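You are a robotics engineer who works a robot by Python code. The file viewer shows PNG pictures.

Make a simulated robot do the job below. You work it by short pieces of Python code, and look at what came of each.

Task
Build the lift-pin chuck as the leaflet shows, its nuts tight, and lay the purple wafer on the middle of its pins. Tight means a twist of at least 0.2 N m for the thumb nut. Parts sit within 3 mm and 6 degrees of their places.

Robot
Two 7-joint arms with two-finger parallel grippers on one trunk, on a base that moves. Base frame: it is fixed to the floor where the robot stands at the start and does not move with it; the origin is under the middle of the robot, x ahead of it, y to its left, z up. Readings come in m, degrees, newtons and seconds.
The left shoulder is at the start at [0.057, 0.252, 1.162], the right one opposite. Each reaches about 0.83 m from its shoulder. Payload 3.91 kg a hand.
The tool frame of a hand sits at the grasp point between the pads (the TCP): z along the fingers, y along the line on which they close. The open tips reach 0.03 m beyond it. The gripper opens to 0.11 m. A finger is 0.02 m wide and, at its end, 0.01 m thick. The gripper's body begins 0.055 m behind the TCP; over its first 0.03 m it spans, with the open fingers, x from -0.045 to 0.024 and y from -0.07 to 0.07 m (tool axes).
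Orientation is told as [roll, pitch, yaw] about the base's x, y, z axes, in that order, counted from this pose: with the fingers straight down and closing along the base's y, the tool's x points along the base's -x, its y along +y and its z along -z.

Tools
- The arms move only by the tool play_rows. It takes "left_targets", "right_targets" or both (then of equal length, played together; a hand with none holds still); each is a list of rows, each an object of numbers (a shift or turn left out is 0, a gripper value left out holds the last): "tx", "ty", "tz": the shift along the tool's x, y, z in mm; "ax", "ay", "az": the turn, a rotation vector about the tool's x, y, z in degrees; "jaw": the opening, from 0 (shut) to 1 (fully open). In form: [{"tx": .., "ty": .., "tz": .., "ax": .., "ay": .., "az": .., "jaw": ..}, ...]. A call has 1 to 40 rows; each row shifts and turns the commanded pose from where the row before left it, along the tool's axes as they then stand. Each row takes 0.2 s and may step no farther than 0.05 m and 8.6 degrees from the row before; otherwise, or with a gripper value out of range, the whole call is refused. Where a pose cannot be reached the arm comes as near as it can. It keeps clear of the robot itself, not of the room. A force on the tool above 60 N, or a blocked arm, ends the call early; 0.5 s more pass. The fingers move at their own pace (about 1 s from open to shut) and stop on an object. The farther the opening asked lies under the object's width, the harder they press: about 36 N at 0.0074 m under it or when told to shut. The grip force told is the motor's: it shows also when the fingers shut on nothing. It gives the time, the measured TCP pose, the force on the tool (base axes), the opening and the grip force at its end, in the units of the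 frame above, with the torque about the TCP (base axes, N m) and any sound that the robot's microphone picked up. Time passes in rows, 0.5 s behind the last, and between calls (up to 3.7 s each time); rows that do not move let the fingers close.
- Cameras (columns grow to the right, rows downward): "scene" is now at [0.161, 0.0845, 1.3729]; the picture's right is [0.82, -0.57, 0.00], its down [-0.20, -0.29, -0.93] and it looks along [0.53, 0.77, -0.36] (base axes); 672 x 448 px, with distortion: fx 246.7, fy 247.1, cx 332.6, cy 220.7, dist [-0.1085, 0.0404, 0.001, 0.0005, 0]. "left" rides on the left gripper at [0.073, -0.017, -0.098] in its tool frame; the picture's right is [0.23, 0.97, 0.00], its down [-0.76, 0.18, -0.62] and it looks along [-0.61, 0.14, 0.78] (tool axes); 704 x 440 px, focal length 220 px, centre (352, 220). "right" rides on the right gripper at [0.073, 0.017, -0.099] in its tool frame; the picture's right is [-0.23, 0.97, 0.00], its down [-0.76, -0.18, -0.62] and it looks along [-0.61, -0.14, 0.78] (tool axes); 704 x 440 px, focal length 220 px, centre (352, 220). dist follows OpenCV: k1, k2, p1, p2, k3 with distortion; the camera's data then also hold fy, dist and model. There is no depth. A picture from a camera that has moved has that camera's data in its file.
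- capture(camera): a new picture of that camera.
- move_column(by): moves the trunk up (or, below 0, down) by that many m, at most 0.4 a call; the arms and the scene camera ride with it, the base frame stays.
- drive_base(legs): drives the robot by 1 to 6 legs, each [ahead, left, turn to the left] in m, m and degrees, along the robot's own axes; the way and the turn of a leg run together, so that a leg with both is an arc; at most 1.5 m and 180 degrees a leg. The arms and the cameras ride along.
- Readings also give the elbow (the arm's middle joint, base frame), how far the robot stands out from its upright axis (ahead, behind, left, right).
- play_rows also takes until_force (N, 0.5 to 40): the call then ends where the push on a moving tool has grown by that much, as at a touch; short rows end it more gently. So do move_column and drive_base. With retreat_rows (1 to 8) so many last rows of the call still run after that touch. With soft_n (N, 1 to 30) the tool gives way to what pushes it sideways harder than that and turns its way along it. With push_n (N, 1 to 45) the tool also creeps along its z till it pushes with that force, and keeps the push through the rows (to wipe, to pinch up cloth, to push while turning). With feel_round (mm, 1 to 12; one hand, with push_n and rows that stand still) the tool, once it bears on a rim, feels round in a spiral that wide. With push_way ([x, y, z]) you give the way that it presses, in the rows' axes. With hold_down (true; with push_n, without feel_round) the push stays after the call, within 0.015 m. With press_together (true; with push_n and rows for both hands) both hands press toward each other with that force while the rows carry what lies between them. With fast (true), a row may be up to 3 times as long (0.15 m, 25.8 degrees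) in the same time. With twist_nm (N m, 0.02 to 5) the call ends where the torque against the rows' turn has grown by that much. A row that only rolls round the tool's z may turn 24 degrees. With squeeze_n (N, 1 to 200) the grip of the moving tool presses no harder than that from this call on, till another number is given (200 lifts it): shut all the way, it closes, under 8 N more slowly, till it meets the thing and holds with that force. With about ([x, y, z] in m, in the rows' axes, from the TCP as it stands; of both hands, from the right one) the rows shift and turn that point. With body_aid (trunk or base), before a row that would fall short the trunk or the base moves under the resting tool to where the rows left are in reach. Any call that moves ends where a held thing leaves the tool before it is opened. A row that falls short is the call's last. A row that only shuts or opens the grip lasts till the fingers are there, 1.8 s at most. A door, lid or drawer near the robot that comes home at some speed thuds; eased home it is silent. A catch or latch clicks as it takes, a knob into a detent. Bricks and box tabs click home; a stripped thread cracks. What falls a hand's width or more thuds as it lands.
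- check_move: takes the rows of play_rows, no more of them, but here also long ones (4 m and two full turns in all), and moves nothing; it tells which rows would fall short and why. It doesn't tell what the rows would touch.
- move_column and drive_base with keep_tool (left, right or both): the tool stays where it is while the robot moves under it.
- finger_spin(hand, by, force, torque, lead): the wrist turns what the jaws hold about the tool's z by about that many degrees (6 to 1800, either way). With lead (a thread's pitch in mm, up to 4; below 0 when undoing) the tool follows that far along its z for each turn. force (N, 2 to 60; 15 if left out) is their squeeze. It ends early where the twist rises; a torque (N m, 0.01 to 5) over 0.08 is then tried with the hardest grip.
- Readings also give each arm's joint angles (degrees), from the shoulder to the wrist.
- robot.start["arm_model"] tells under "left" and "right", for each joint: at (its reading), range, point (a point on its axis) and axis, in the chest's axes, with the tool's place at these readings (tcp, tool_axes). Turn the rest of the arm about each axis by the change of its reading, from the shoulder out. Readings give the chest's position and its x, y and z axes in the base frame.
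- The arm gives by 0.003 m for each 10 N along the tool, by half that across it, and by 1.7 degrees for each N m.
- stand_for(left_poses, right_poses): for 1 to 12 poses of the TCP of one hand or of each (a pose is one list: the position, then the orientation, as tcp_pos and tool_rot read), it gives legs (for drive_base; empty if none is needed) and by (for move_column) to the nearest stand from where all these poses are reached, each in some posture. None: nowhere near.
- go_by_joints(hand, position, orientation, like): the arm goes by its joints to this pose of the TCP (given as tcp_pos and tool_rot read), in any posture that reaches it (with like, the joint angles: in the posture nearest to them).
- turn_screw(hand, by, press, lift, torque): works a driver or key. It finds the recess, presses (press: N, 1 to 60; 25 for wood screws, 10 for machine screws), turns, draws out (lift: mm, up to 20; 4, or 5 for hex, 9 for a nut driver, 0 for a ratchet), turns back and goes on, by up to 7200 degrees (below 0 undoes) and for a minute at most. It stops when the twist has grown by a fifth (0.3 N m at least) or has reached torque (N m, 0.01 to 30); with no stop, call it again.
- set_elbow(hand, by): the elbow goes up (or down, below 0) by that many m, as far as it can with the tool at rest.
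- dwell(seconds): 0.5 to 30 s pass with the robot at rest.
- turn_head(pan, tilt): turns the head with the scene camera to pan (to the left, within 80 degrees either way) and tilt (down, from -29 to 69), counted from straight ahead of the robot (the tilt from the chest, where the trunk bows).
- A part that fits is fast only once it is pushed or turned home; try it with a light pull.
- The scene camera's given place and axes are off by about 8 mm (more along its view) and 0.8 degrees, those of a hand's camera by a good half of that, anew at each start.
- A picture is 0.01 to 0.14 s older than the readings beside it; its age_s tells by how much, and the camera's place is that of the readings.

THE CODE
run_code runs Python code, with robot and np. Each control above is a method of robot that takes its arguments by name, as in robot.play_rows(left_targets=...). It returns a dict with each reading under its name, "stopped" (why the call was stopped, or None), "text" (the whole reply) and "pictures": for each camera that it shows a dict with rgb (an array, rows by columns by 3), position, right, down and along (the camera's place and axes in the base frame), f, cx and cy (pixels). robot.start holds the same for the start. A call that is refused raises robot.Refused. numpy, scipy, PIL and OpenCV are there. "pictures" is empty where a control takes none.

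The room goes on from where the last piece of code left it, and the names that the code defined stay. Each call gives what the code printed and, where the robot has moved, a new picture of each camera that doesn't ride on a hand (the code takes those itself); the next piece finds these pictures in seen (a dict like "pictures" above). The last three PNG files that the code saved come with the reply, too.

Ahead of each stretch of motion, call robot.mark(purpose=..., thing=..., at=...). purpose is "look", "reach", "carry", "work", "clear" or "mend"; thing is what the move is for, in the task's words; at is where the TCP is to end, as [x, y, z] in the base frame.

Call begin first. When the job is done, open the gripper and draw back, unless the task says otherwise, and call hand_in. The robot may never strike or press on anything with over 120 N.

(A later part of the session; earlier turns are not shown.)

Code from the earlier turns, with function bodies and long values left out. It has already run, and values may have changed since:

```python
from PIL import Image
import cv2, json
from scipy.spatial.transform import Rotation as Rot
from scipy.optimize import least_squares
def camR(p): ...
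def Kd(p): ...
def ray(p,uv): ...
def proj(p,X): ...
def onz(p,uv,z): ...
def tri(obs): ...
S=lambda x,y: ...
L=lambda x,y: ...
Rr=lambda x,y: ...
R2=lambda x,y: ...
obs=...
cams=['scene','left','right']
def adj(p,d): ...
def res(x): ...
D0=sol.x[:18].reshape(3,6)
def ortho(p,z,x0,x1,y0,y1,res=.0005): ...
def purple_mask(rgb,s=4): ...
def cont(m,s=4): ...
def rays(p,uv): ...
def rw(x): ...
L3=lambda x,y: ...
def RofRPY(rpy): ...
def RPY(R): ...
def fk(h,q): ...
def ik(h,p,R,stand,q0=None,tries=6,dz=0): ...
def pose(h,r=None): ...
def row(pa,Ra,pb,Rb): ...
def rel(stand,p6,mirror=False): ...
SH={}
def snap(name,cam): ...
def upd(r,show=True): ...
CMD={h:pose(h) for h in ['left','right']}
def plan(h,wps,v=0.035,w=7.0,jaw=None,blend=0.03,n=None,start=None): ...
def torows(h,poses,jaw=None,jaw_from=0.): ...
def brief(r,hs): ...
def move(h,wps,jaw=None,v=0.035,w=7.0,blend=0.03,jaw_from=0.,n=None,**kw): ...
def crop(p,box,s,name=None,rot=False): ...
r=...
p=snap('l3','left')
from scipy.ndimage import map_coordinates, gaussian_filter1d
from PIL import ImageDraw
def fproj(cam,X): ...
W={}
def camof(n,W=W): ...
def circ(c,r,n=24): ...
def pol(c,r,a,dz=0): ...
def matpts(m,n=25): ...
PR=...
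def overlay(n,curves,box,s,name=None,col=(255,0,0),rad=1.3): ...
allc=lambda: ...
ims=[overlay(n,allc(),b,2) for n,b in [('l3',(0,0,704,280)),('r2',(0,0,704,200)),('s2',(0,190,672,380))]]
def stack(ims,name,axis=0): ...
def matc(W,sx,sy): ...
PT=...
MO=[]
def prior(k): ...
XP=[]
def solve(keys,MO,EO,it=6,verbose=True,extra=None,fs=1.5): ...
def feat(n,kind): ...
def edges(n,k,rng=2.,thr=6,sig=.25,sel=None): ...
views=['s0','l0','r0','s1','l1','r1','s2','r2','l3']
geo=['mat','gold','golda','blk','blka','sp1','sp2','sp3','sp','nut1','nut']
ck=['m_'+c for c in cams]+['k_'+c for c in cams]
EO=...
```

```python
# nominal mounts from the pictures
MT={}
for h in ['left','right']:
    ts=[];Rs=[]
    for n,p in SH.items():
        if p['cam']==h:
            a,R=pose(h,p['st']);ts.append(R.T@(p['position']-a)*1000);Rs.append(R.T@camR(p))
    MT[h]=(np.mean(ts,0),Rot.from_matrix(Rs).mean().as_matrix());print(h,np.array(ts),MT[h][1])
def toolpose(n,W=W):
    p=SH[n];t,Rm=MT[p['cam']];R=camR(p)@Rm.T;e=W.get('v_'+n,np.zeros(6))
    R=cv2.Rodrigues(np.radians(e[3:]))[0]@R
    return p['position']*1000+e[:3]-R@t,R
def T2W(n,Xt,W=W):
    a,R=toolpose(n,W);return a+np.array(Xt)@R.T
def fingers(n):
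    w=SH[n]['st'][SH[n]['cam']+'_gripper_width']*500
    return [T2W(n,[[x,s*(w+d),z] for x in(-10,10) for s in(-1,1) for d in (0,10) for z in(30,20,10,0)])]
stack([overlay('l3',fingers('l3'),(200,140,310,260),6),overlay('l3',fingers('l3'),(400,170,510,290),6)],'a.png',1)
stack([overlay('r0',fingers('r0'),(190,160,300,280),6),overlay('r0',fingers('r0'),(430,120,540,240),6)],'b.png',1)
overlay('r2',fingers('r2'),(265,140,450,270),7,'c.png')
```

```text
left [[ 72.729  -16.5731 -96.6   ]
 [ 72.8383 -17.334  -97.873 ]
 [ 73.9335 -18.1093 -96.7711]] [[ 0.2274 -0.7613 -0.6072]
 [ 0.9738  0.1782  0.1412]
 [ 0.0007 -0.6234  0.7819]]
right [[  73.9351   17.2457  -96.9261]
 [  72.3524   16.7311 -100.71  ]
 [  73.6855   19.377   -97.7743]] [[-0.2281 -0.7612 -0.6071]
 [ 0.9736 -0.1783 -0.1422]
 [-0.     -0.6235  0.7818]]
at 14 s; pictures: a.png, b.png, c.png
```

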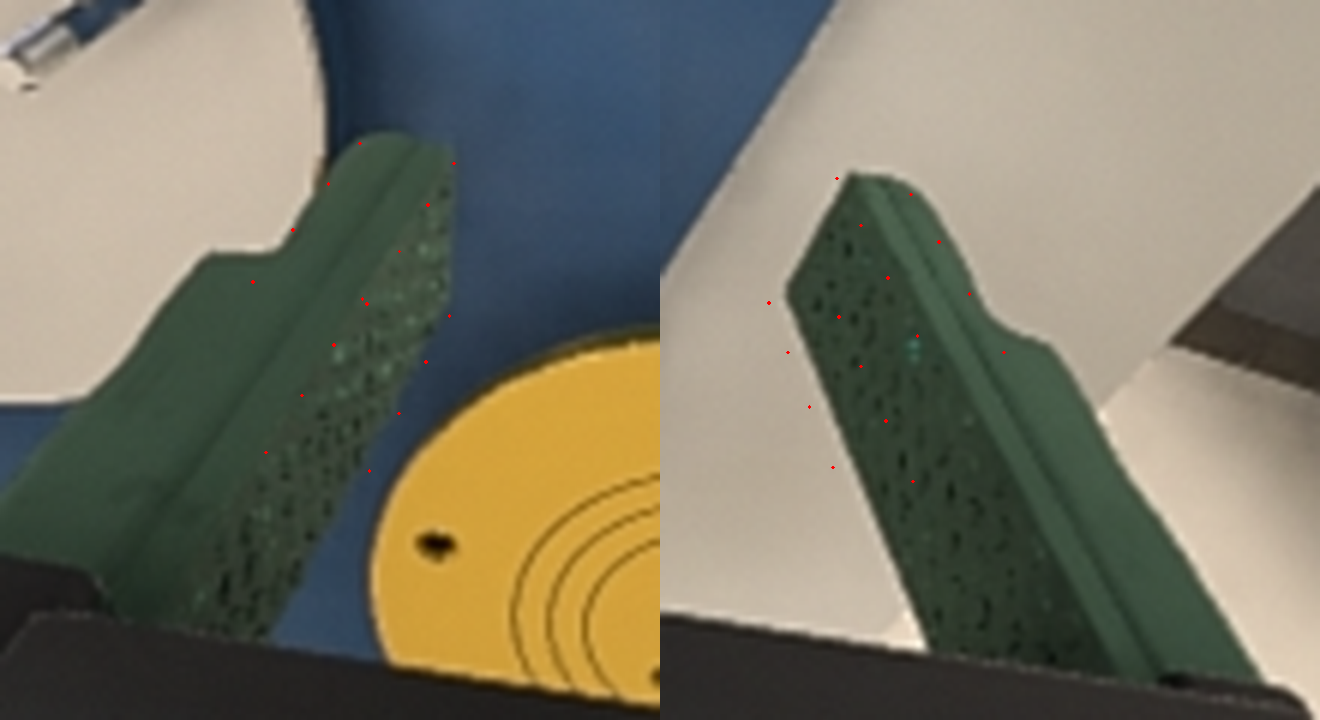

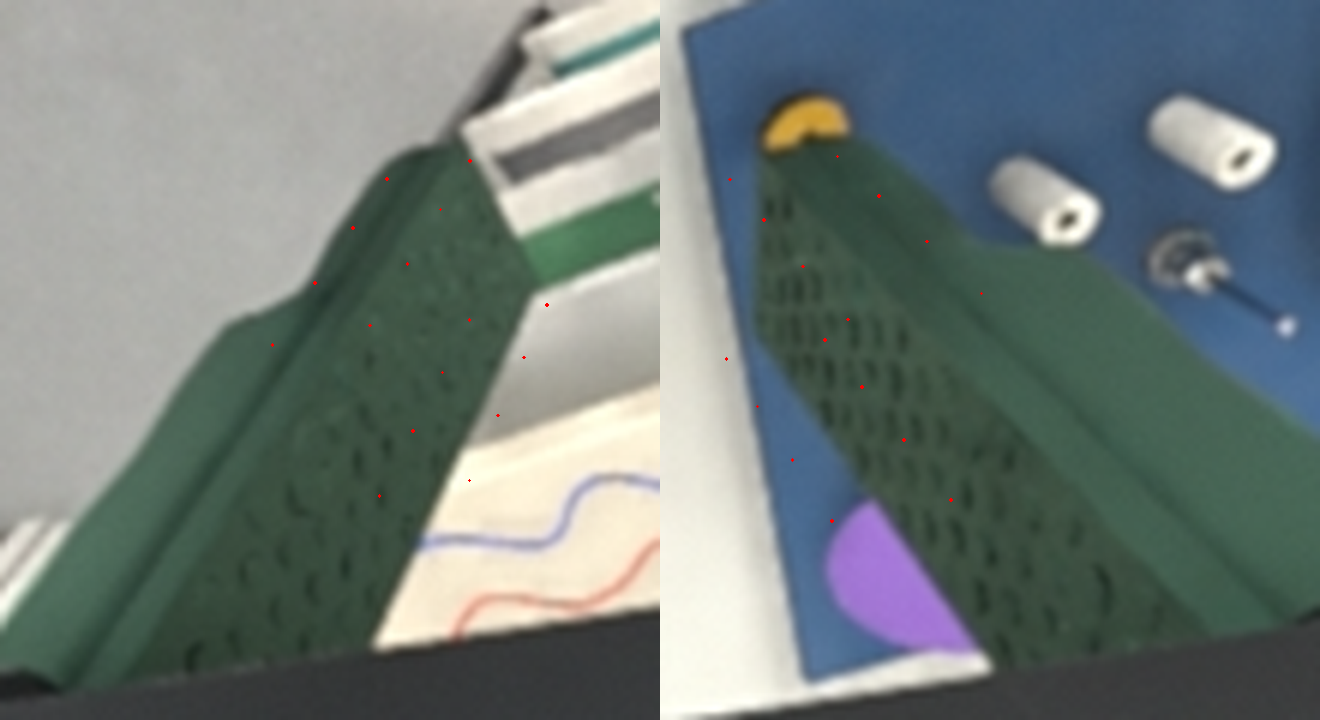

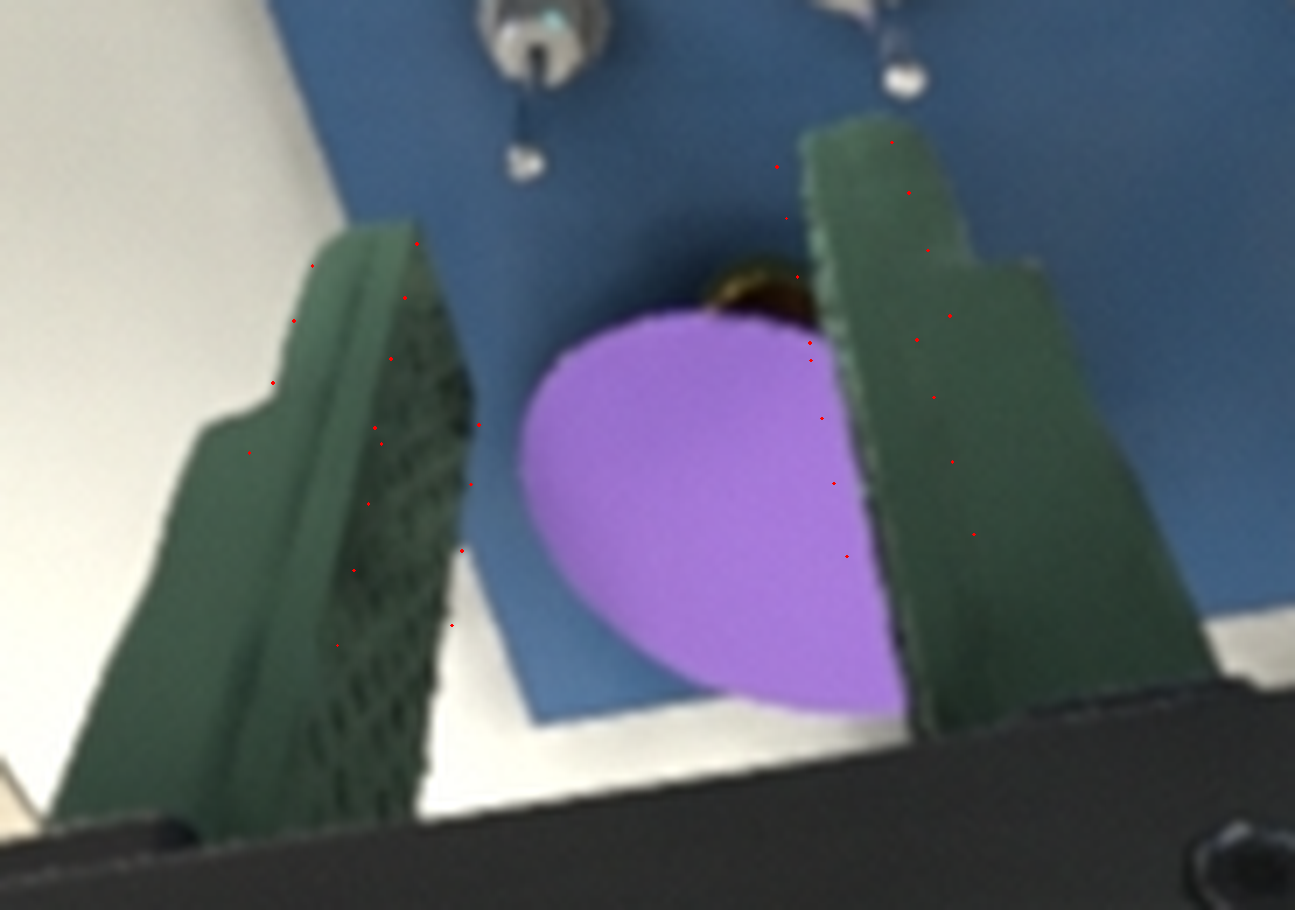

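```python
MT['left']=(np.array([73,-17,-98.3]),MT['left'][1]);MT['right']=(np.array([73,17,-98.6]),MT['right'][1])
W['fing']=np.array([10,0.5,30.]);W['scr']=np.array([18,-60,50,28.])
XP[:]=[('fing',0,10,.7),('fing',1,0,1),('fing',2,30,1)]
def fc(W,sx,sy):
    n=W['_cam'];w=SH[n]['st'][SH[n]['cam']+'_gripper_width']*500;f=W['fing']
    return T2W(n,[sx*f[0],sy*(w+f[1]),f[2]],W)
for sx in(-1,1):
    for sy in(-1,1): PT['f%d%d'%(sx,sy)]=lambda W,sx=sx,sy=sy:fc(W,sx,sy)
for j,(s,i) in enumerate([(-1,2),(-1,3),(1,3),(1,2)]): PT['scr%d'%j]=lambda W,s=s,i=i:T2W(W['_cam'],[W['scr'][0],s*W['scr'][i],W['scr'][1]],W)
cz=lambda x,y,x0,y0,s:np.array([x0+x/s-.5,y0+y/s-.5])
MF=[('l3','f1-1',cz(456,145,200,140,6)),('l3','f-1-1',cz(448,298,200,140,6)),('l3','f11',cz(852-660,169,400,170,6)),('l3','f-11',cz(784-660,293,400,170,6)),
('r0','f1-1',cz(462,140,190,160,6)),('r0','f-1-1',cz(540,282,190,160,6)),('r0','f11',cz(760-660,152,430,120,6)),('r0','f-11',cz(755-660,335,430,120,6)),
('r2','f1-1',cz(417,220,265,140,7)),('r2','f-1-1',cz(477,400,265,140,7)),('r2','f11',cz(799,134,265,140,7))]
for n,l in [('l3',[(449,532),(594,552),(895,595),(1002,610)]),('r2',[(340,605),(479,586),(889,530),(1097,502)])]:
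    MF+=[(n,'scr%d'%j,np.array(Rr(*o))) for j,o in enumerate(l)]
MO+=[(*o,.4) for o in MF]
for _ in range(2):
    EO=sum([edges(n,k) for n in views for k in PR],[])
    solve(ck+['v_'+n for n in views]+geo+['base','fing','scr'],MO,EO,it=4,verbose=_==1,fs=[8,1.5][_])
for n,k,uv in MF:
    W['_cam']=n;print(n,k,np.round(fproj(camof(n),PT[k](W))[0]-uv,2))
```

```text
med|r| {'l0': (0.44, 286), 'l1': (0.37, 252), 'l3': (0.54, 185), 'r0': (0.46, 192), 'r1': (0.46, 329), 'r2': (0.44, 185), 's0': (0.4, 315), 's1': (0.38, 150), 's2': (0.4, 342)}
m_scene [-0.13  9.43 -5.05  0.31 -0.31  0.01] +- [0.74 1.   1.4  0.12 0.09 0.07]
m_left [ -3.38  -2.06 -11.48   0.31   0.59  -0.2 ] +- [0.21 0.56 0.93 0.1  0.07 0.06]
m_right [-0.98  4.95  7.04  0.33 -0.31 -0.42] +- [0.18 0.55 0.87 0.09 0.06 0.05]
k_scene [-0.5  -0.54  0.28] +- [0.41 0.29 0.52]
k_left [ 0.31  0.05 -0.51] +- [0.46 0.22 0.37]
k_right [ 0.46 -0.21 -0.51] +- [0.43 0.21 0.34]
v_s0 [ 0.39 -0.96 -0.23 -0.01 -0.03 -0.02] +- [0.62 0.62 0.61 0.07 0.07 0.06]
v_l0 [-1.01  0.41 -0.08 -0.03 -0.1  -0.01] +- [0.5  0.48 0.49 0.06 0.07 0.06]
v_r0 [ 0.34  0.25  0.3   0.01 -0.05 -0.05] +- [0.6  0.6  0.61 0.06 0.07 0.06]
v_s1 [-0.07  0.09 -0.58  0.04  0.02  0.03] +- [0.61 0.58 0.55 0.07 0.07 0.06]
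v_l1 [ 0.24 -0.93  0.23  0.08  0.08  0.08] +- [0.54 0.59 0.52 0.06 0.07 0.06]
v_r1 [-0.79  0.59 -0.22  0.06  0.05  0.07] +- [0.52 0.5  0.53 0.06 0.07 0.05]
v_s2 [ 0.43  0.92  0.34  0.   -0.01  0.  ] +- [0.62 0.57 0.55 0.07 0.07 0.06]
v_r2 [ 0.09 -0.92 -0.19 -0.04 -0.01 -0.09] +- [0.47 0.42 0.45 0.05 0.07 0.06]
v_l3 [ 0.38  0.54  0.42 -0.07  0.13 -0.03] +- [0.46 0.45 0.45 0.06 0.07 0.06]
mat [495.97 479.01 883.7    8.26 150.73 270.45] +- [0.61 0.44 1.11 0.06 0.24 0.39]
gold [524.52 665.35 917.22  78.35] +- [0.66 0.55 1.08 0.15]
golda [-86.8   66.19  20.     3.34   2.7 ] +- [ 0.09  0.12 10.    0.1  10.  ]
blk [384.18 634.33 898.62  30.  ] +- [ 0.57  0.5   1.09 10.  ]
blka [88.19 19.97 10.    6.2   3.18] +- [0.12 0.05 0.05 0.06 0.07]
sp1 [456.53 346.63] +- [0.55 0.4 ]
sp2 [463.66 297.05] +- [0.56 0.42]
sp3 [470.82 247.57] +- [0.58 0.46]
sp [922.33   8.32   3.02] +- [1.05 0.06 0.07]
nut1 [425.13 223.4 ] +- [0.58 0.47]
nut [900.21  12.38   3.02] +- [1.08 0.1  0.12]
base [476.54 475.89 901.45  80.22] +- [0.57 0.41 1.08 0.14]
fing [ 9.79  0.82 29.72] +- [0.11 0.21 0.85]
scr [ 23.23 -63.78  46.33  25.39] +- [0.4  0.93 0.36 0.21]
l3 f1-1 [-0.54  0.5 ]
l3 f-1-1 [0.04 0.24]
l3 f11 [0.06 0.12]
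l3 f-11 [ 0.05 -0.05]
r0 f1-1 [ 0.31 -0.05]
r0 f-1-1 [0.08 0.46]
r0 f11 [-0.16 -0.33]
r0 f-11 [-0.36 -0.5 ]
r2 f1-1 [-0.11 -0.36]
r2 f-1-1 [ 0.03 -0.  ]
r2 f11 [0.3  0.18]
l3 scr0 [-0.   -0.33]
l3 scr1 [ 0.01 -0.  ]
l3 scr2 [ 0.03 -0.06]
l3 scr3 [0.03 0.06]
r2 scr0 [-0.05  0.15]
r2 scr1 [0.08 0.13]
r2 scr2 [0.06 0.1 ]
r2 scr3 [-0.1 -0.1]
at 14 s; pictures: none, as the robot has not moved
```

```python
def act(n):
    p=SH[n];t,Rm=MT[p['cam']];R=camR(p)@Rm.T;a=p['position']*1000-R@t
    h=p['cam'];print(n,'tool by camera',np.round(a,2),np.round(RPY(R),2),'minus cmd',np.round(a-CMD[h][0]*1000,2),np.round(RPY(R)-RPY(CMD[h][1]),2));return a/1000,R
def grip(h,jaw,**kw):
    r=robot.play_rows(**{h+'_targets':[dict(jaw=jaw)]},**kw);upd(r,False);brief(r,[h]);return r
act('l3')
robot.mark(purpose='reach',thing='black lifter disc',at=[.3842,.6343,.918])
move('left',[([.3842,.6343,.965],None),([.3842,.6343,.918],None)],jaw=.72,v=.028)
snap('l4','left');act('l4')
grip('left',0,squeeze_n=25)
snap('l5','left');act('l5')
stack([overlay(n,allc(),(0,0,704,300),2) for n in['l4','l5']],'a.png')
```

```text
l3 tool by camera [ 395.43  640.36 1018.59] [ 0.01  0.09 15.06] minus cmd [ 0.43  0.36 -1.41] [0.01 0.09 0.06]
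left t 15.5 pos [0.3854, 0.6353, 0.9183] rot [0.0, 0.1, 15.1] cmd [0.3842 0.6343 0.918 ] [ 0.  0. 15.] F [0.2, 0.3, -0.6] M [-0.02, 0.01, 0.05] w 0.0788 g 0.0 q [111.9, 59.1, -99.2, 136.0, 81.2, -83.1, 84.4]
!! None ["left joints allow a turn about the tool's z of: [250.0, -80.0]"]
l4 tool by camera [385.28 635.34 917.88] [ 0.02  0.25 15.  ] minus cmd [ 1.08  1.04 -0.12] [ 0.02  0.25 -0.  ]
left t 16.7 pos [0.3853, 0.6352, 0.9184] rot [0.0, 0.1, 15.1] cmd [0.3842 0.6343 0.918 ] [ 0.  0. 15.] F [-0.1, 0.4, -0.2] M [0.0, -0.01, 0.04] w 0.0593 g 23.8 q [111.9, 59.1, -99.2, 136.0, 81.2, -83.1, 84.5]
!! None ["left joints allow a turn about the tool's z of: [250.0, -80.0]"]
l5 tool by camera [385.23 635.14 917.91] [ 0.02  0.23 15.  ] minus cmd [ 1.03  0.84 -0.09] [ 0.02  0.23 -0.  ]
at 17 s; pictures: scene, a.png
```

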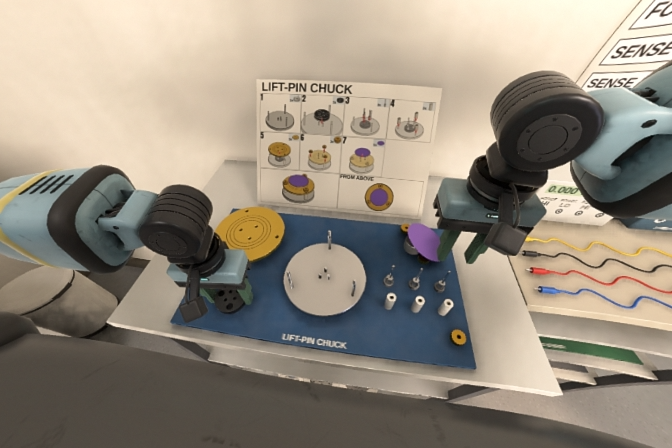

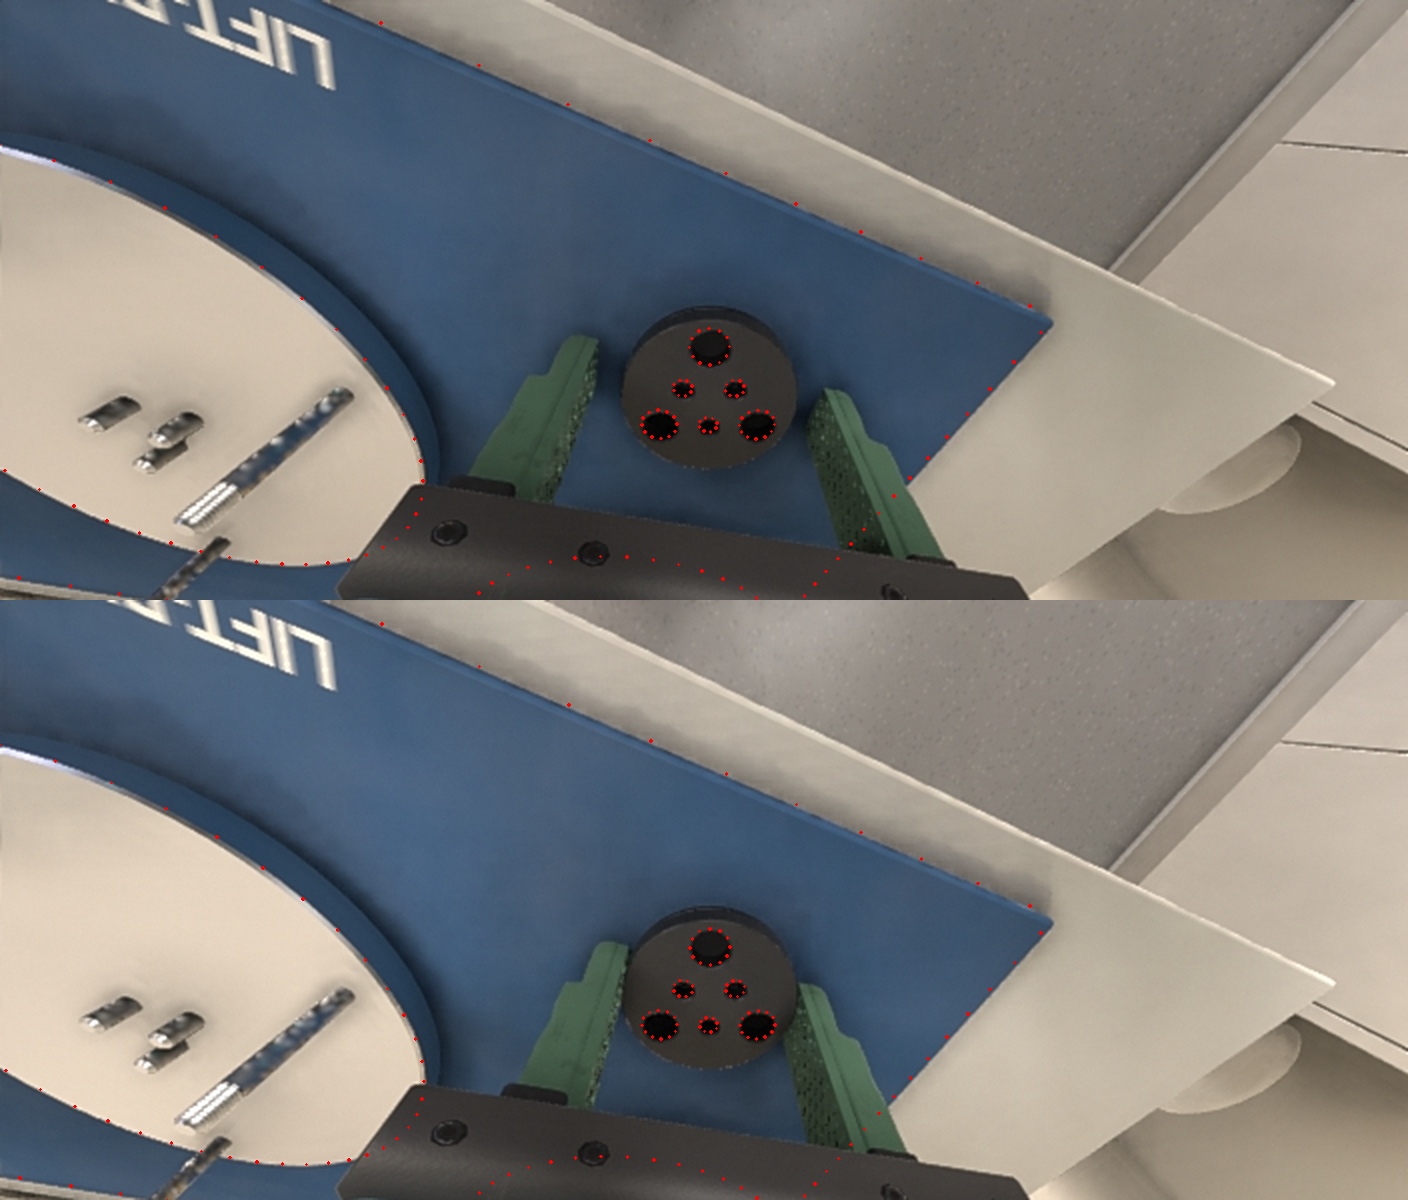

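```python
BK=['bs0','bs1','bs2','bh0','bh1','bh2']
def W2T(n,Xw,W=W):
    a,R=toolpose(n,W);return (np.array(Xw)-a)@R
def yawof(n): return RPY(toolpose(n)[1])[2]
Wcal={k:np.copy(v) for k,v in W.items() if k!='_cam'};EOcal=list(EO);MOcal=list(MO)
XP+=[('blka',1,20,.01),('blka',2,10,.01),('base',3,80.2,.1)]
def fit(n,prs,keys,rng=(2.5,1.5),show=True,**kw):
    ns=[n] if isinstance(n,str) else n
    for i,g in enumerate(rng):
        E=sum([edges(m,k,g,**kw) for m in ns for k in prs],[]);solve(keys,[],E,it=4,verbose=show and i==len(rng)-1)
    return E
for n in ['l4','l5']:
    fit(n,BK,['blk','blka'],thr=3);print('in hand',W2T(n,W['blk'][:3]),W['blka'][0]-yawof(n))
hb=W2T('l5',W['blk'][:3]);ab=W['blka'][0]-yawof('l5')
yaw=8.26+60-ab;R=RofRPY([0,0,yaw]);tgt=(np.r_[Wcal['base'][:2],901.5+15+22]-R@hb)/1000;print(tgt,yaw)
CMD['left']=act('l5')
robot.mark(purpose='carry',thing='black lifter disc',at=list(tgt))
move('left',[([.386,.632,1.01],[0,0,13]),([tgt[0],tgt[1],1.01],R),(tgt,R)],v=.03)
snap('l6','left');act('l6')
W['blk'][:3]=T2W('l6',hb);W['blka'][0]=ab+yawof('l6')
fit('l6',BK,['blk','blka'],thr=3);print('in hand',W2T('l6',W['blk'][:3]),W['blka'][0]-yawof('l6'))
fit('l6',['base'],['base'])
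W['stud']=np.array([8.26,66.,55])
studs=lambda:[circ(pol(W['base'],W['stud'][1],W['stud'][0]+120*i,dz),3,10) for i in range(3) for dz in(0,W['stud'][2])]
overlay('l6',[PR[k][0](W) for k in BK+['base']]+studs(),(190,40,520,290),4,'a.png')
```

```text
med|r| {'l4': (0.73, 60)}
blk [384.61 634.91 898.94  30.  ] +- [ 0.17  0.1   0.29 10.  ]
blka [88.23 20.   10.    6.12  3.33] +- [0.13 0.01 0.01 0.08 0.09]
in hand [ 0.6701 -0.2432 18.9424] 73.22846025513506
med|r| {'l5': (0.81, 60)}
blk [384.56 634.74 898.97  30.  ] +- [ 0.17  0.1   0.3  10.  ]
blka [88.17 20.   10.    6.13  3.21] +- [0.14 0.01 0.01 0.08 0.09]
in hand [ 0.6719 -0.2108 18.9446] 73.17499867144694
[0.4772 0.476  0.9574] -4.914998671446938
l5 tool by camera [385.23 635.14 917.91] [ 0.02  0.23 15.  ] minus cmd [ 1.03  0.84 -0.09] [ 0.02  0.23 -0.  ]
left t 19.5 pos [0.4766, 0.4746, 0.9594] rot [-0.1, -0.3, -5.2] cmd [0.4772 0.476  0.9574] [ 0.   0.  -4.9] F [-0.3, -0.2, 0.1] M [-0.01, 0.01, -0.01] w 0.0593 g 24.0 q [117.2, 25.1, -95.2, 112.7, 90.6, -85.1, 74.3]
!! None ["left joints allow a turn about the tool's z of: [240.0, -90.0]"]
l6 tool by camera [477.24 475.95 959.64] [-0.07 -0.21 -4.98] minus cmd [ 0.02 -0.09  2.2 ] [-0.07 -0.21 -0.07]
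med|r| {'l6': (0.8, 60)}
blk [476.81 475.79 940.6   30.  ] +- [ 0.2   0.05  0.3  10.  ]
blka [68.21 20.   10.    6.09  3.39] +- [0.13 0.01 0.01 0.08 0.1 ]
in hand [ 0.4876 -0.1715 19.0389] 73.19834518790985
med|r| {'l6': (1.17, 31)}
base [476.84 476.46 902.47  80.2 ] +- [0.14 0.07 0.42 0.1 ]
at 20 s; pictures: scene, a.png
```

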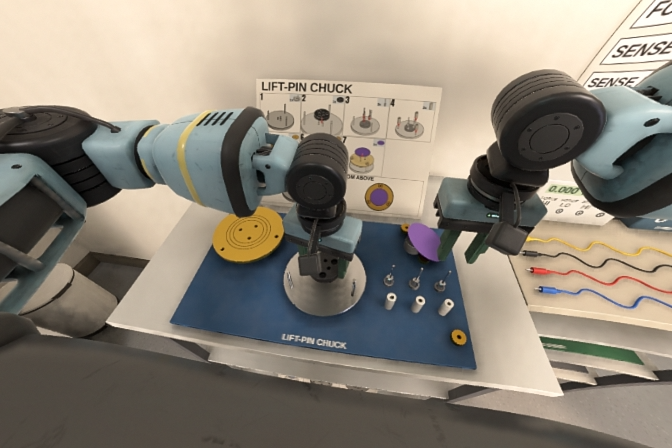

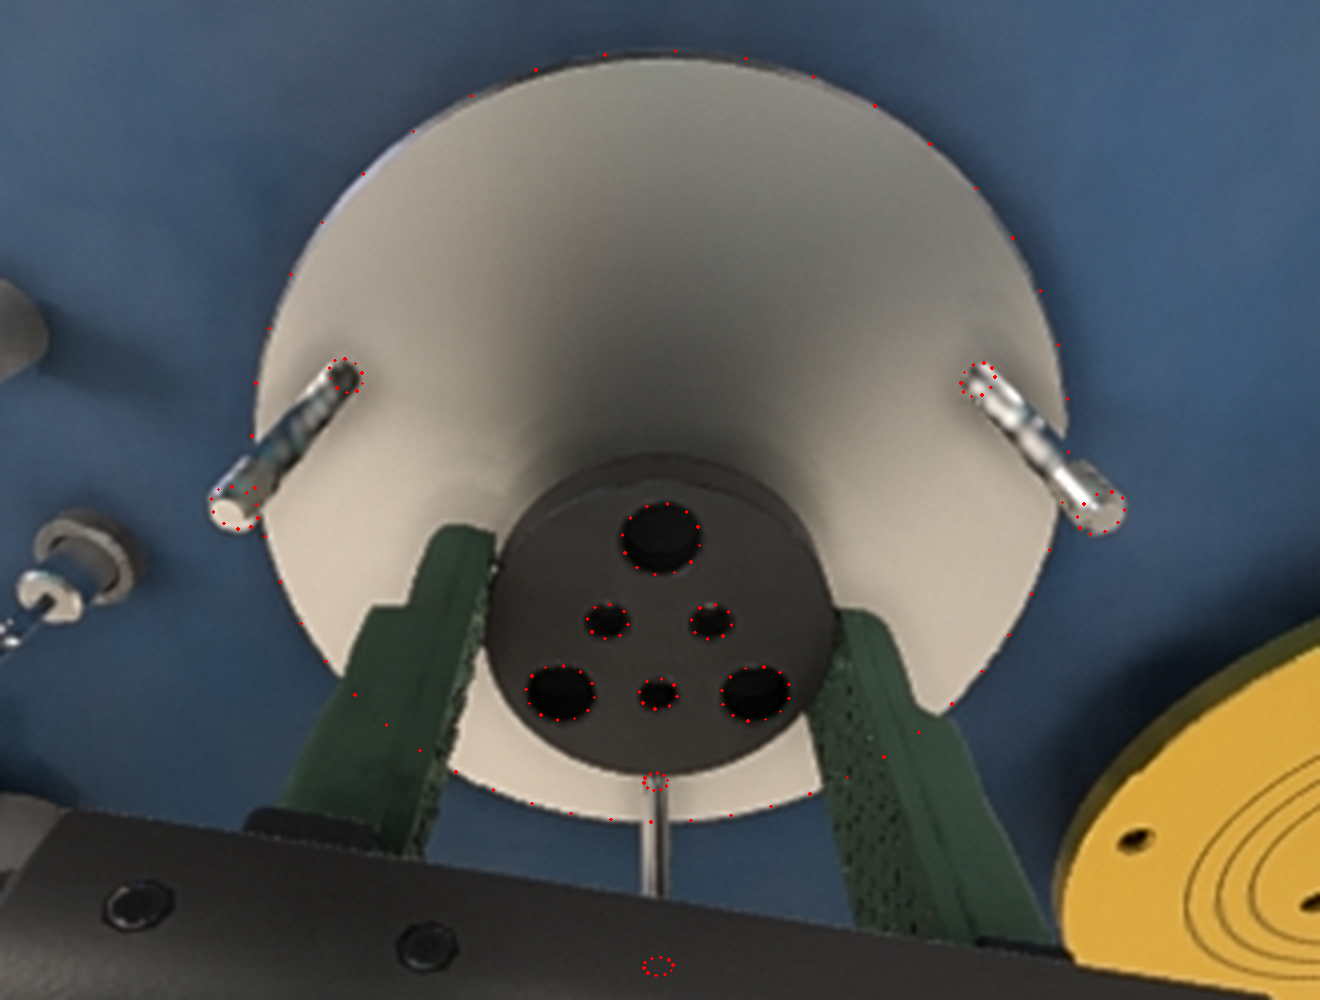

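```python
PR['baseo']=(lambda W:circ(W['base'],W['base'][3],96),'notblue')
for i in range(3): PT['tip%d'%i]=lambda W,i=i:pol(W['base'],W['stud'][1],W['stud'][0]+120*i,W['stud'][2])
snap('l6b','left');act('l6b')
def selblue(n):
    rgb=SH[n]['rgb'].astype(int);cam=camof(n)
    def f(X,uv):
        c=W['base'][:3];d=fproj(cam,X+(X-c)*.01)[0]-uv;d/=np.linalg.norm(d)
        try:
            o=rgb[int(round(uv[1]+3.5*d[1])),int(round(uv[0]+3.5*d[0]))];i=rgb[int(round(uv[1]-4*d[1])),int(round(uv[0]-4*d[0]))]
        except IndexError: return False
        return o[2]>o[0]+15 and o[2]>o[1]+5 and i[0]>80 and i[0]>i[2]-10
    return f
XP[:]=[x for x in XP if x[0]!='base']+[('base',3,80,.1)]
for n in ['l6','l6b','l5','l3']:
    fit(n,['baseo'],['base'],sel=selblue(n))
E=fit('l6',['baseo'],['base'],sel=selblue('l6'),show=False)
solve(['base','stud'],[('l6','tip2',cz(231,513,190,40,4),.3),('l6','tip1',cz(1103,513,190,40,4),.3)],E)
stack([overlay('l6',studs(),(235,120,290,180),12),overlay('l6',studs(),(422,120,477,180),12)],'a.png',1)
fit('l5',['baseo'],['base'],sel=selblue('l5'),show=False)
dow=lambda h:[circ(pol(W['base'],10,W['stud'][0]+120*i,dz),2.5,10) for i in range(3) for dz in(1,h)]
overlay('l5',studs()+dow(13),(30,180,190,290),8,'b.png')
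```

```text
l6b tool by camera [477.24 475.95 959.64] [-0.07 -0.21 -4.98] minus cmd [ 0.02 -0.09  2.2 ] [-0.07 -0.21 -0.07]
med|r| {'l6': (0.91, 68)}
base [476.9  476.49 902.98  80.  ] +- [0.14 0.05 0.39 0.1 ]
med|r| {'l6b': (1.03, 70)}
base [476.96 476.5  902.87  80.  ] +- [0.15 0.05 0.41 0.1 ]
med|r| {'l5': (0.62, 42)}
base [475.68 477.34 902.79  80.  ] +- [0.39 0.28 0.33 0.1 ]
med|r| {'l3': (0.57, 72)}
base [475.35 477.5  903.7   80.  ] +- [0.31 0.34 0.53 0.1 ]
med|r| {'l6': (0.92, 76)}
base [476.89 476.49 903.22  80.  ] +- [0.15 0.05 0.4  0.1 ]
stud [ 8.62 66.14 54.92] +- [0.12 0.16 0.31]
at 20 s; pictures: a.png, b.png
```

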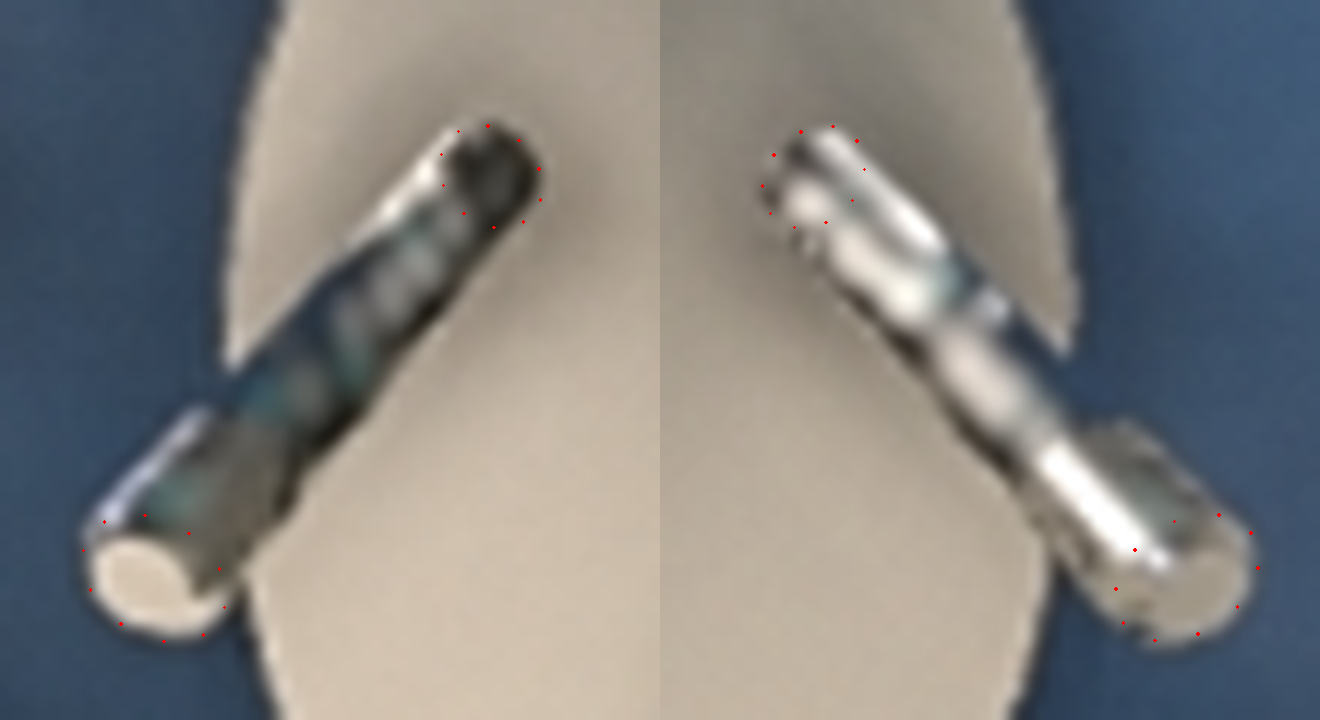

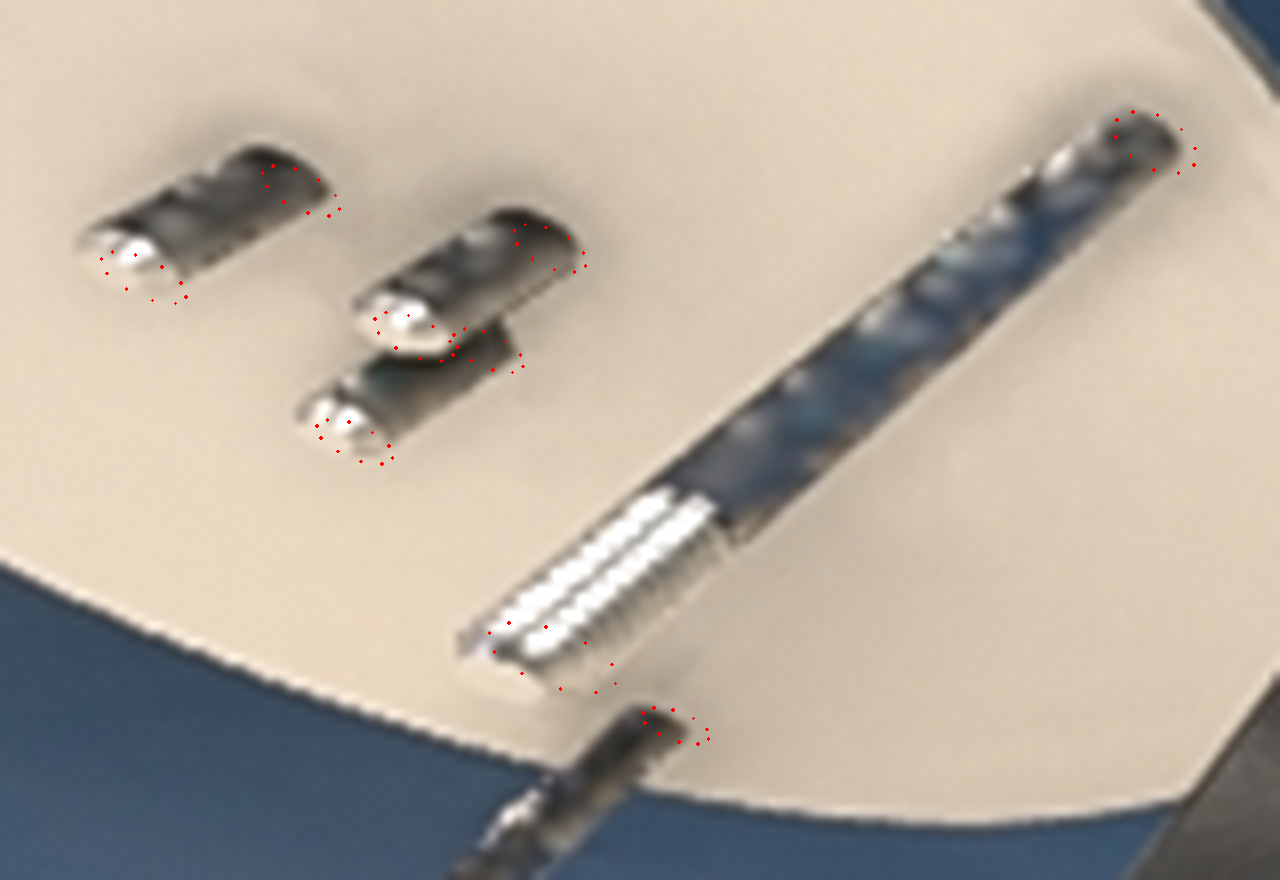

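```python
def shift(h,d,dyaw=0):
    p,R=CMD[h];return (p+np.array(d)/1000,Rot.from_euler('z',dyaw,degrees=True).as_matrix()@R)
robot.mark(purpose='carry',thing='black lifter disc',at=[.4772,.4766,.936])
move('left',[shift('left',[0,.7,-5],.35),shift('left',[0,.7,-26],.35)],v=.006,blend=.002,until_force=5)
snap('l7','left');act('l7')
W['blk'][:3]=T2W('l7',hb);W['blka'][0]=ab+yawof('l7')
fit('l7',BK,['blk','blka'],thr=3);print('in hand',W2T('l7',W['blk'][:3]),W['blka'][0]-yawof('l7'))
fit('l7',['baseo'],['base'],sel=selblue('l7'))
overlay('l7',[PR[k][0](W) for k in BK+['base']]+studs(),(170,40,540,290),3,'a.png')
```

```text
left t 21.5 pos [0.4762, 0.4765, 0.9342] rot [-0.1, -0.1, -4.4] cmd [0.4762 0.4765 0.9342] [-0.1 -0.1 -4.4] F [-0.5, -0.7, 0.4] M [0.03, 0.05, 0.02] w 0.0593 g 23.8 q [114.6, 25.0, -96.8, 112.4, 87.5, -83.6, 74.9]
!! stopped in row 6 (left hand): the force on the tool changed by as much as was asked; the commanded pose now lies on the row's line, as far along as the tool got ["left joints allow a turn about the tool's z of: [240.0, -100.0]", "stopped in row 6 (left hand): the force on the tool changed by as much as was asked; the commanded pose now lies on the row's line, as far along as the tool got"]
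l7 tool by camera [476.29 475.44 933.98] [-0.11 -0.17 -4.56] minus cmd [ 0.09 -1.06 -0.22] [-0.01 -0.07 -0.16]
med|r| {'l7': (0.7, 58)}
blk [476.08 475.26 914.69  30.  ] +- [ 0.2   0.05  0.3  10.  ]
blka [68.6  20.   10.    6.15  4.29] +- [0.13 0.01 0.01 0.08 0.09]
in hand [ 0.255  -0.1613 19.2953] 73.15968639414295
med|r| {'l7': (0.82, 51)}
base [476.68 475.27 902.14  80.  ] +- [0.15 0.05 0.31 0.1 ]
at 22 s; pictures: scene, a.png
```

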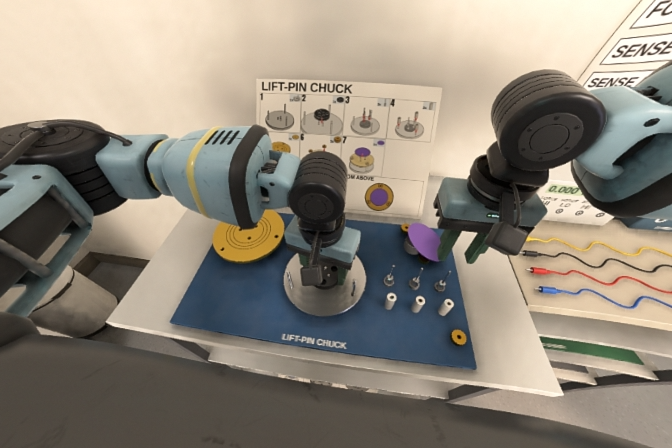

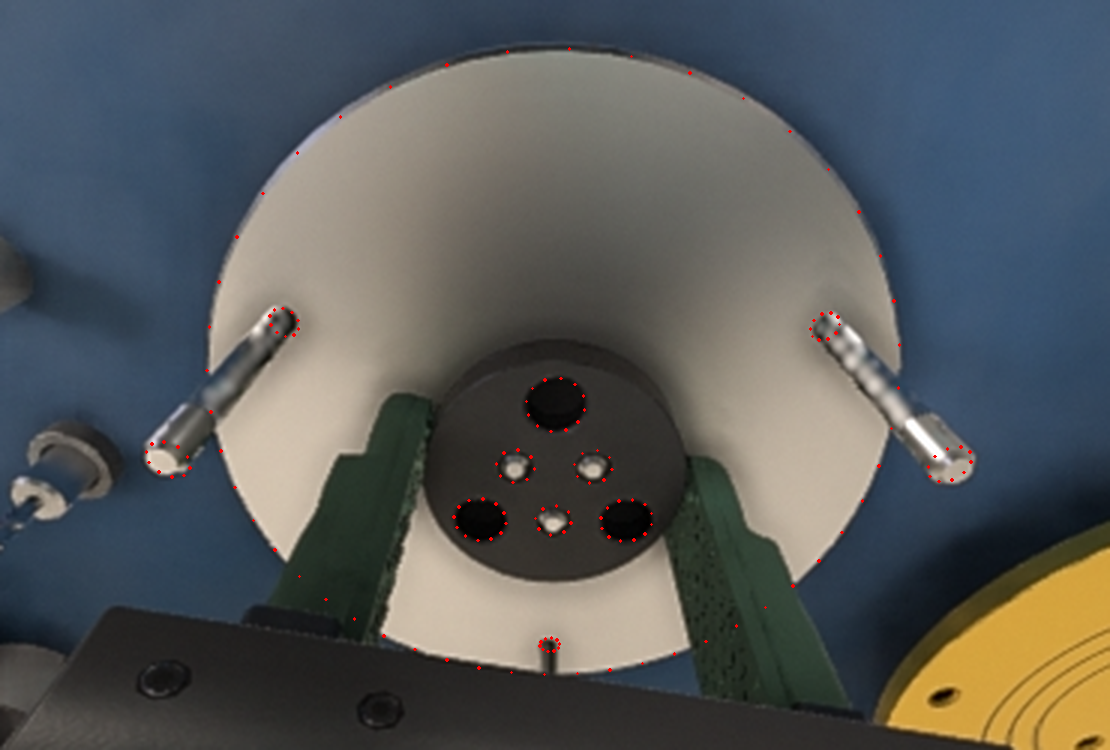

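```python
def ray2(n,uv):
    o,R,f,fy,cx,cy,d=camof(n)
    q=cv2.undistortPointsIter(np.array([[uv]],float),np.array([[f,0,cx],[0,fy,cy],[0,0,1.]]),np.zeros(5) if d is None else d,None,None,(3,100,1e-9))[0,0]
    v=R@np.r_[q,1];return o,v/np.linalg.norm(v)
def onz2(n,uv,z):
    o,v=ray2(n,uv);return o+v*(z-o[2])/v[2]
def tri2(ob):
    s=least_squares(lambda X:np.concatenate([fproj(camof(n),X)[0]-uv for n,uv in ob]),onz2(*ob[0],920));return s.x,np.round(s.fun,1)
o,v=ray2('l7',cz(556,339,170,40,3));c=W['blk']
t=np.linspace(80,200,2000);Y=o+t[:,None]*v;print('lifter bottom z',Y[np.argmax(np.hypot(*(Y[:,:2]-c[:2]).T)<29.8)])
print(tri2([('r2',Rr(908,277)),('s2',Rr(786,532)),('l1',cz(120,517,0,20,7)),('l0',L(376,447)),('s0',S(840,466)),('r0',R2(418,657))]))
print(tri2([('r2',cz(905,78,265,140,7)),('s2',Rr(844,538)),('l0',L(266,437)),('s0',S(954,538))]))
print(tri2([('r2',cz(524,161,265,140,7)),('s2',Rr(899,544)),('s0',S(1083,621))]))
PIN=[np.array([503.3,353.0]),np.array([510.4,303.5]),np.array([517.6,254.])]
pinc=lambda c,z0=886:[circ([*c,z0+dz],r,12) for dz,r in[(0,10),(8,10),(22,6),(62,2)]]
stack([overlay('r2',sum([pinc(c) for c in PIN],[]),(320,100,470,175),8),overlay('l6',sum([pinc(c) for c in PIN],[]),(90,140,240,225),8)],'a.png')
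```

```text
lifter bottom z [446.6153 470.8523 903.2724]
(array([504.2273, 354.1659, 947.3331]), array([-0.3, -0.2,  0.5,  0.2,  0.1, -0.1,  0.5,  0.5, -0.3, -0.3,  0.1,  0.2]))
(array([510.8938, 303.9357, 948.0731]), array([-0.1, -0.2, -0.2,  0.3, -0. ,  0.8,  0.1,  0.1]))
(array([518.2959, 254.6663, 947.9594]), array([ 0. , -0. ,  0. ,  0.1,  0.1, -0.1]))
at 22 s; pictures: a.png
```

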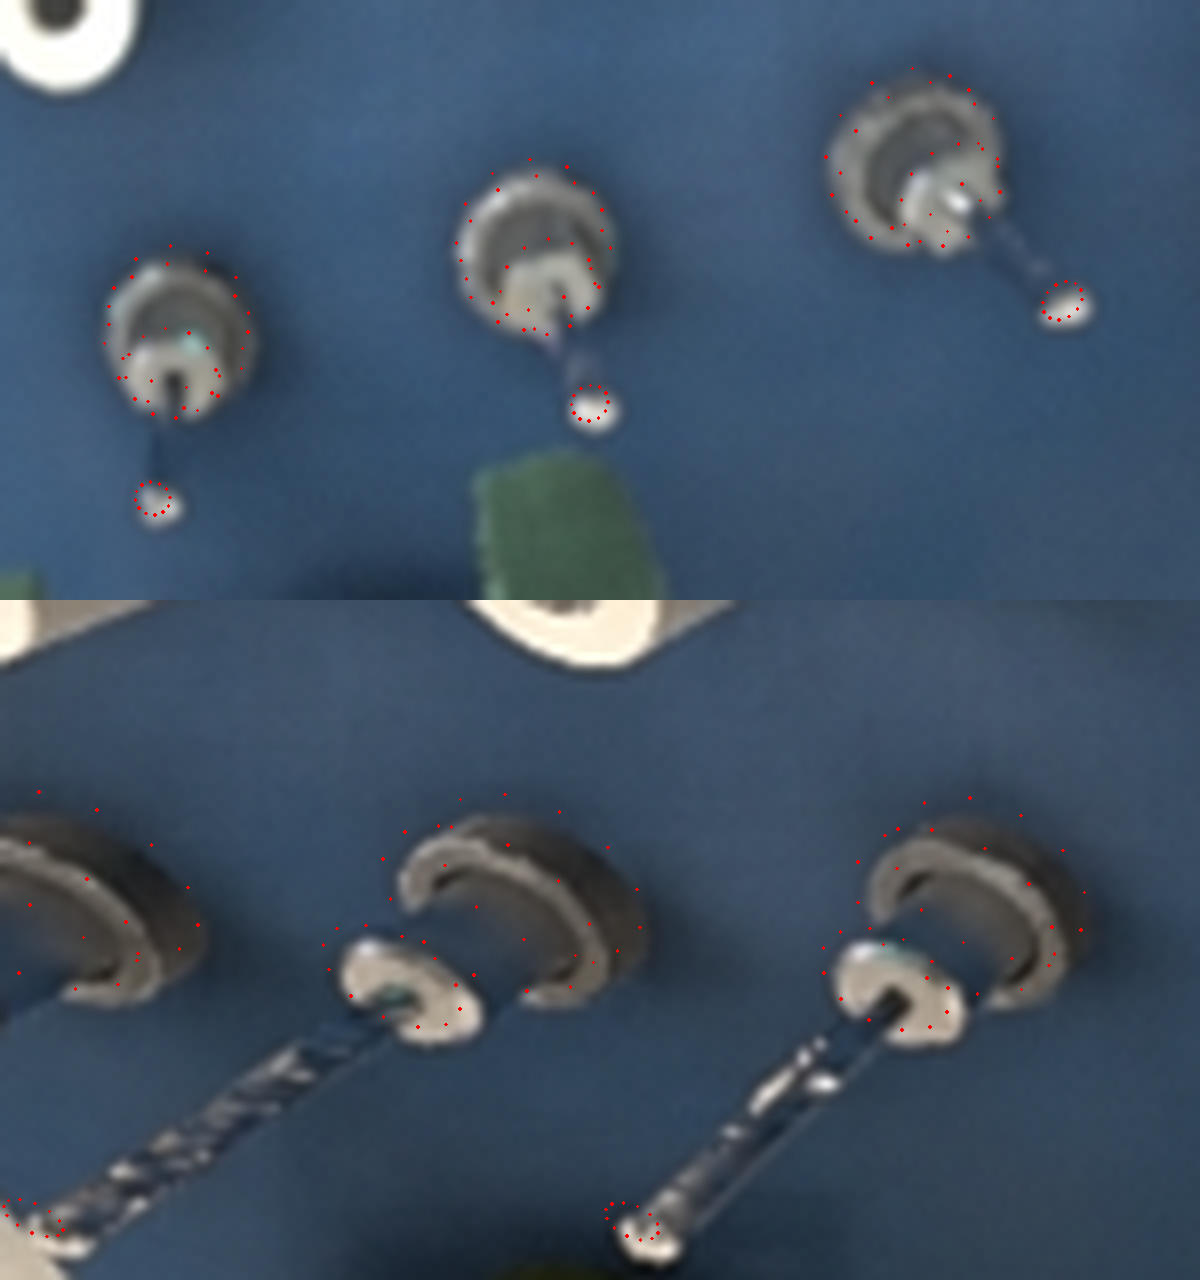

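```python
robot.mark(purpose='clear',thing='black lifter disc',at=[.5245,.765,1.0])
grip('left',.64)
p=CMD['left'][0]
move('left',[([p[0],p[1],1.02],None),([.5245,.765,1.0],[0,0,-90])],v=.04,w=8,blend=.025)
snap('l8','left');act('l8')
PIN=[np.array([504.0,353.8]),np.array([511.1,304.2]),np.array([518.3,254.7])]
CMD['right']=act('r2')
robot.mark(purpose='reach',thing='lift pin',at=[.504,.3538,.941])
move('right',[([.504,.3538,1.01],[0,0,8]),([.504,.3538,.985],[0,0,8])],jaw=.2)
snap('r3','right');act('r3')
stack([overlay('r3',sum([pinc(c) for c in PIN],[]),(250,100,470,220),6),overlay('l8',allc(),(130,60,570,290),3)],'a.png')
```

```text
left t 22.1 pos [0.4762, 0.4766, 0.9341] rot [-0.1, -0.1, -4.4] cmd [0.4762 0.4765 0.9342] [-0.1 -0.1 -4.4] F [-0.5, 0.5, -0.2] M [-0.01, -0.01, 0.02] w 0.0701 g 0.1 q [114.6, 25.0, -96.8, 112.4, 87.5, -83.6, 74.9]
!! None ["left joints allow a turn about the tool's z of: [240.0, -100.0]"]
left t 25.3 pos [0.5236, 0.7648, 0.9998] rot [0.2, -0.1, -90.2] cmd [0.5245 0.765  1.    ] [  0.   0. -90.] F [-0.4, 0.6, -0.5] M [0.02, -0.01, 0.01] w 0.0701 g 0.0 q [116.3, 59.2, -88.0, 100.7, 91.8, -93.4, -56.7]
!! None ["left joints allow a turn about the tool's z of: [110.0, -230.0]"]
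l8 tool by camera [ 523.46  765.1  1000.  ] [  0.04  -0.15 -90.17] minus cmd [-1.04  0.1  -0.  ] [ 0.04 -0.15 -0.17]
r2 tool by camera [ 501.86  271.28 1042.87] [-0.27  0.16  8.19] minus cmd [-1.14  2.28 -0.93] [ 0.03  0.06 -0.01]
right t 26.7 pos [0.5031, 0.3526, 0.9851] rot [0.1, -0.2, 8.0] cmd [0.504  0.3538 0.985 ] [0. 0. 8.] F [-0.3, -0.7, -0.5] M [0.03, 0.0, -0.01] w 0.0217 g 0.1 q [117.4, 25.4, -91.4, 110.9, 92.6, -88.8, 85.5]
!! None ["right joints allow a turn about the tool's z of: [90.0, -250.0]"]
r3 tool by camera [503.25 352.93 982.7 ] [ 0.05 -0.17  8.13] minus cmd [-0.75 -0.87 -2.3 ] [ 0.05 -0.17  0.13]
at 27 s; pictures: scene, a.png
```

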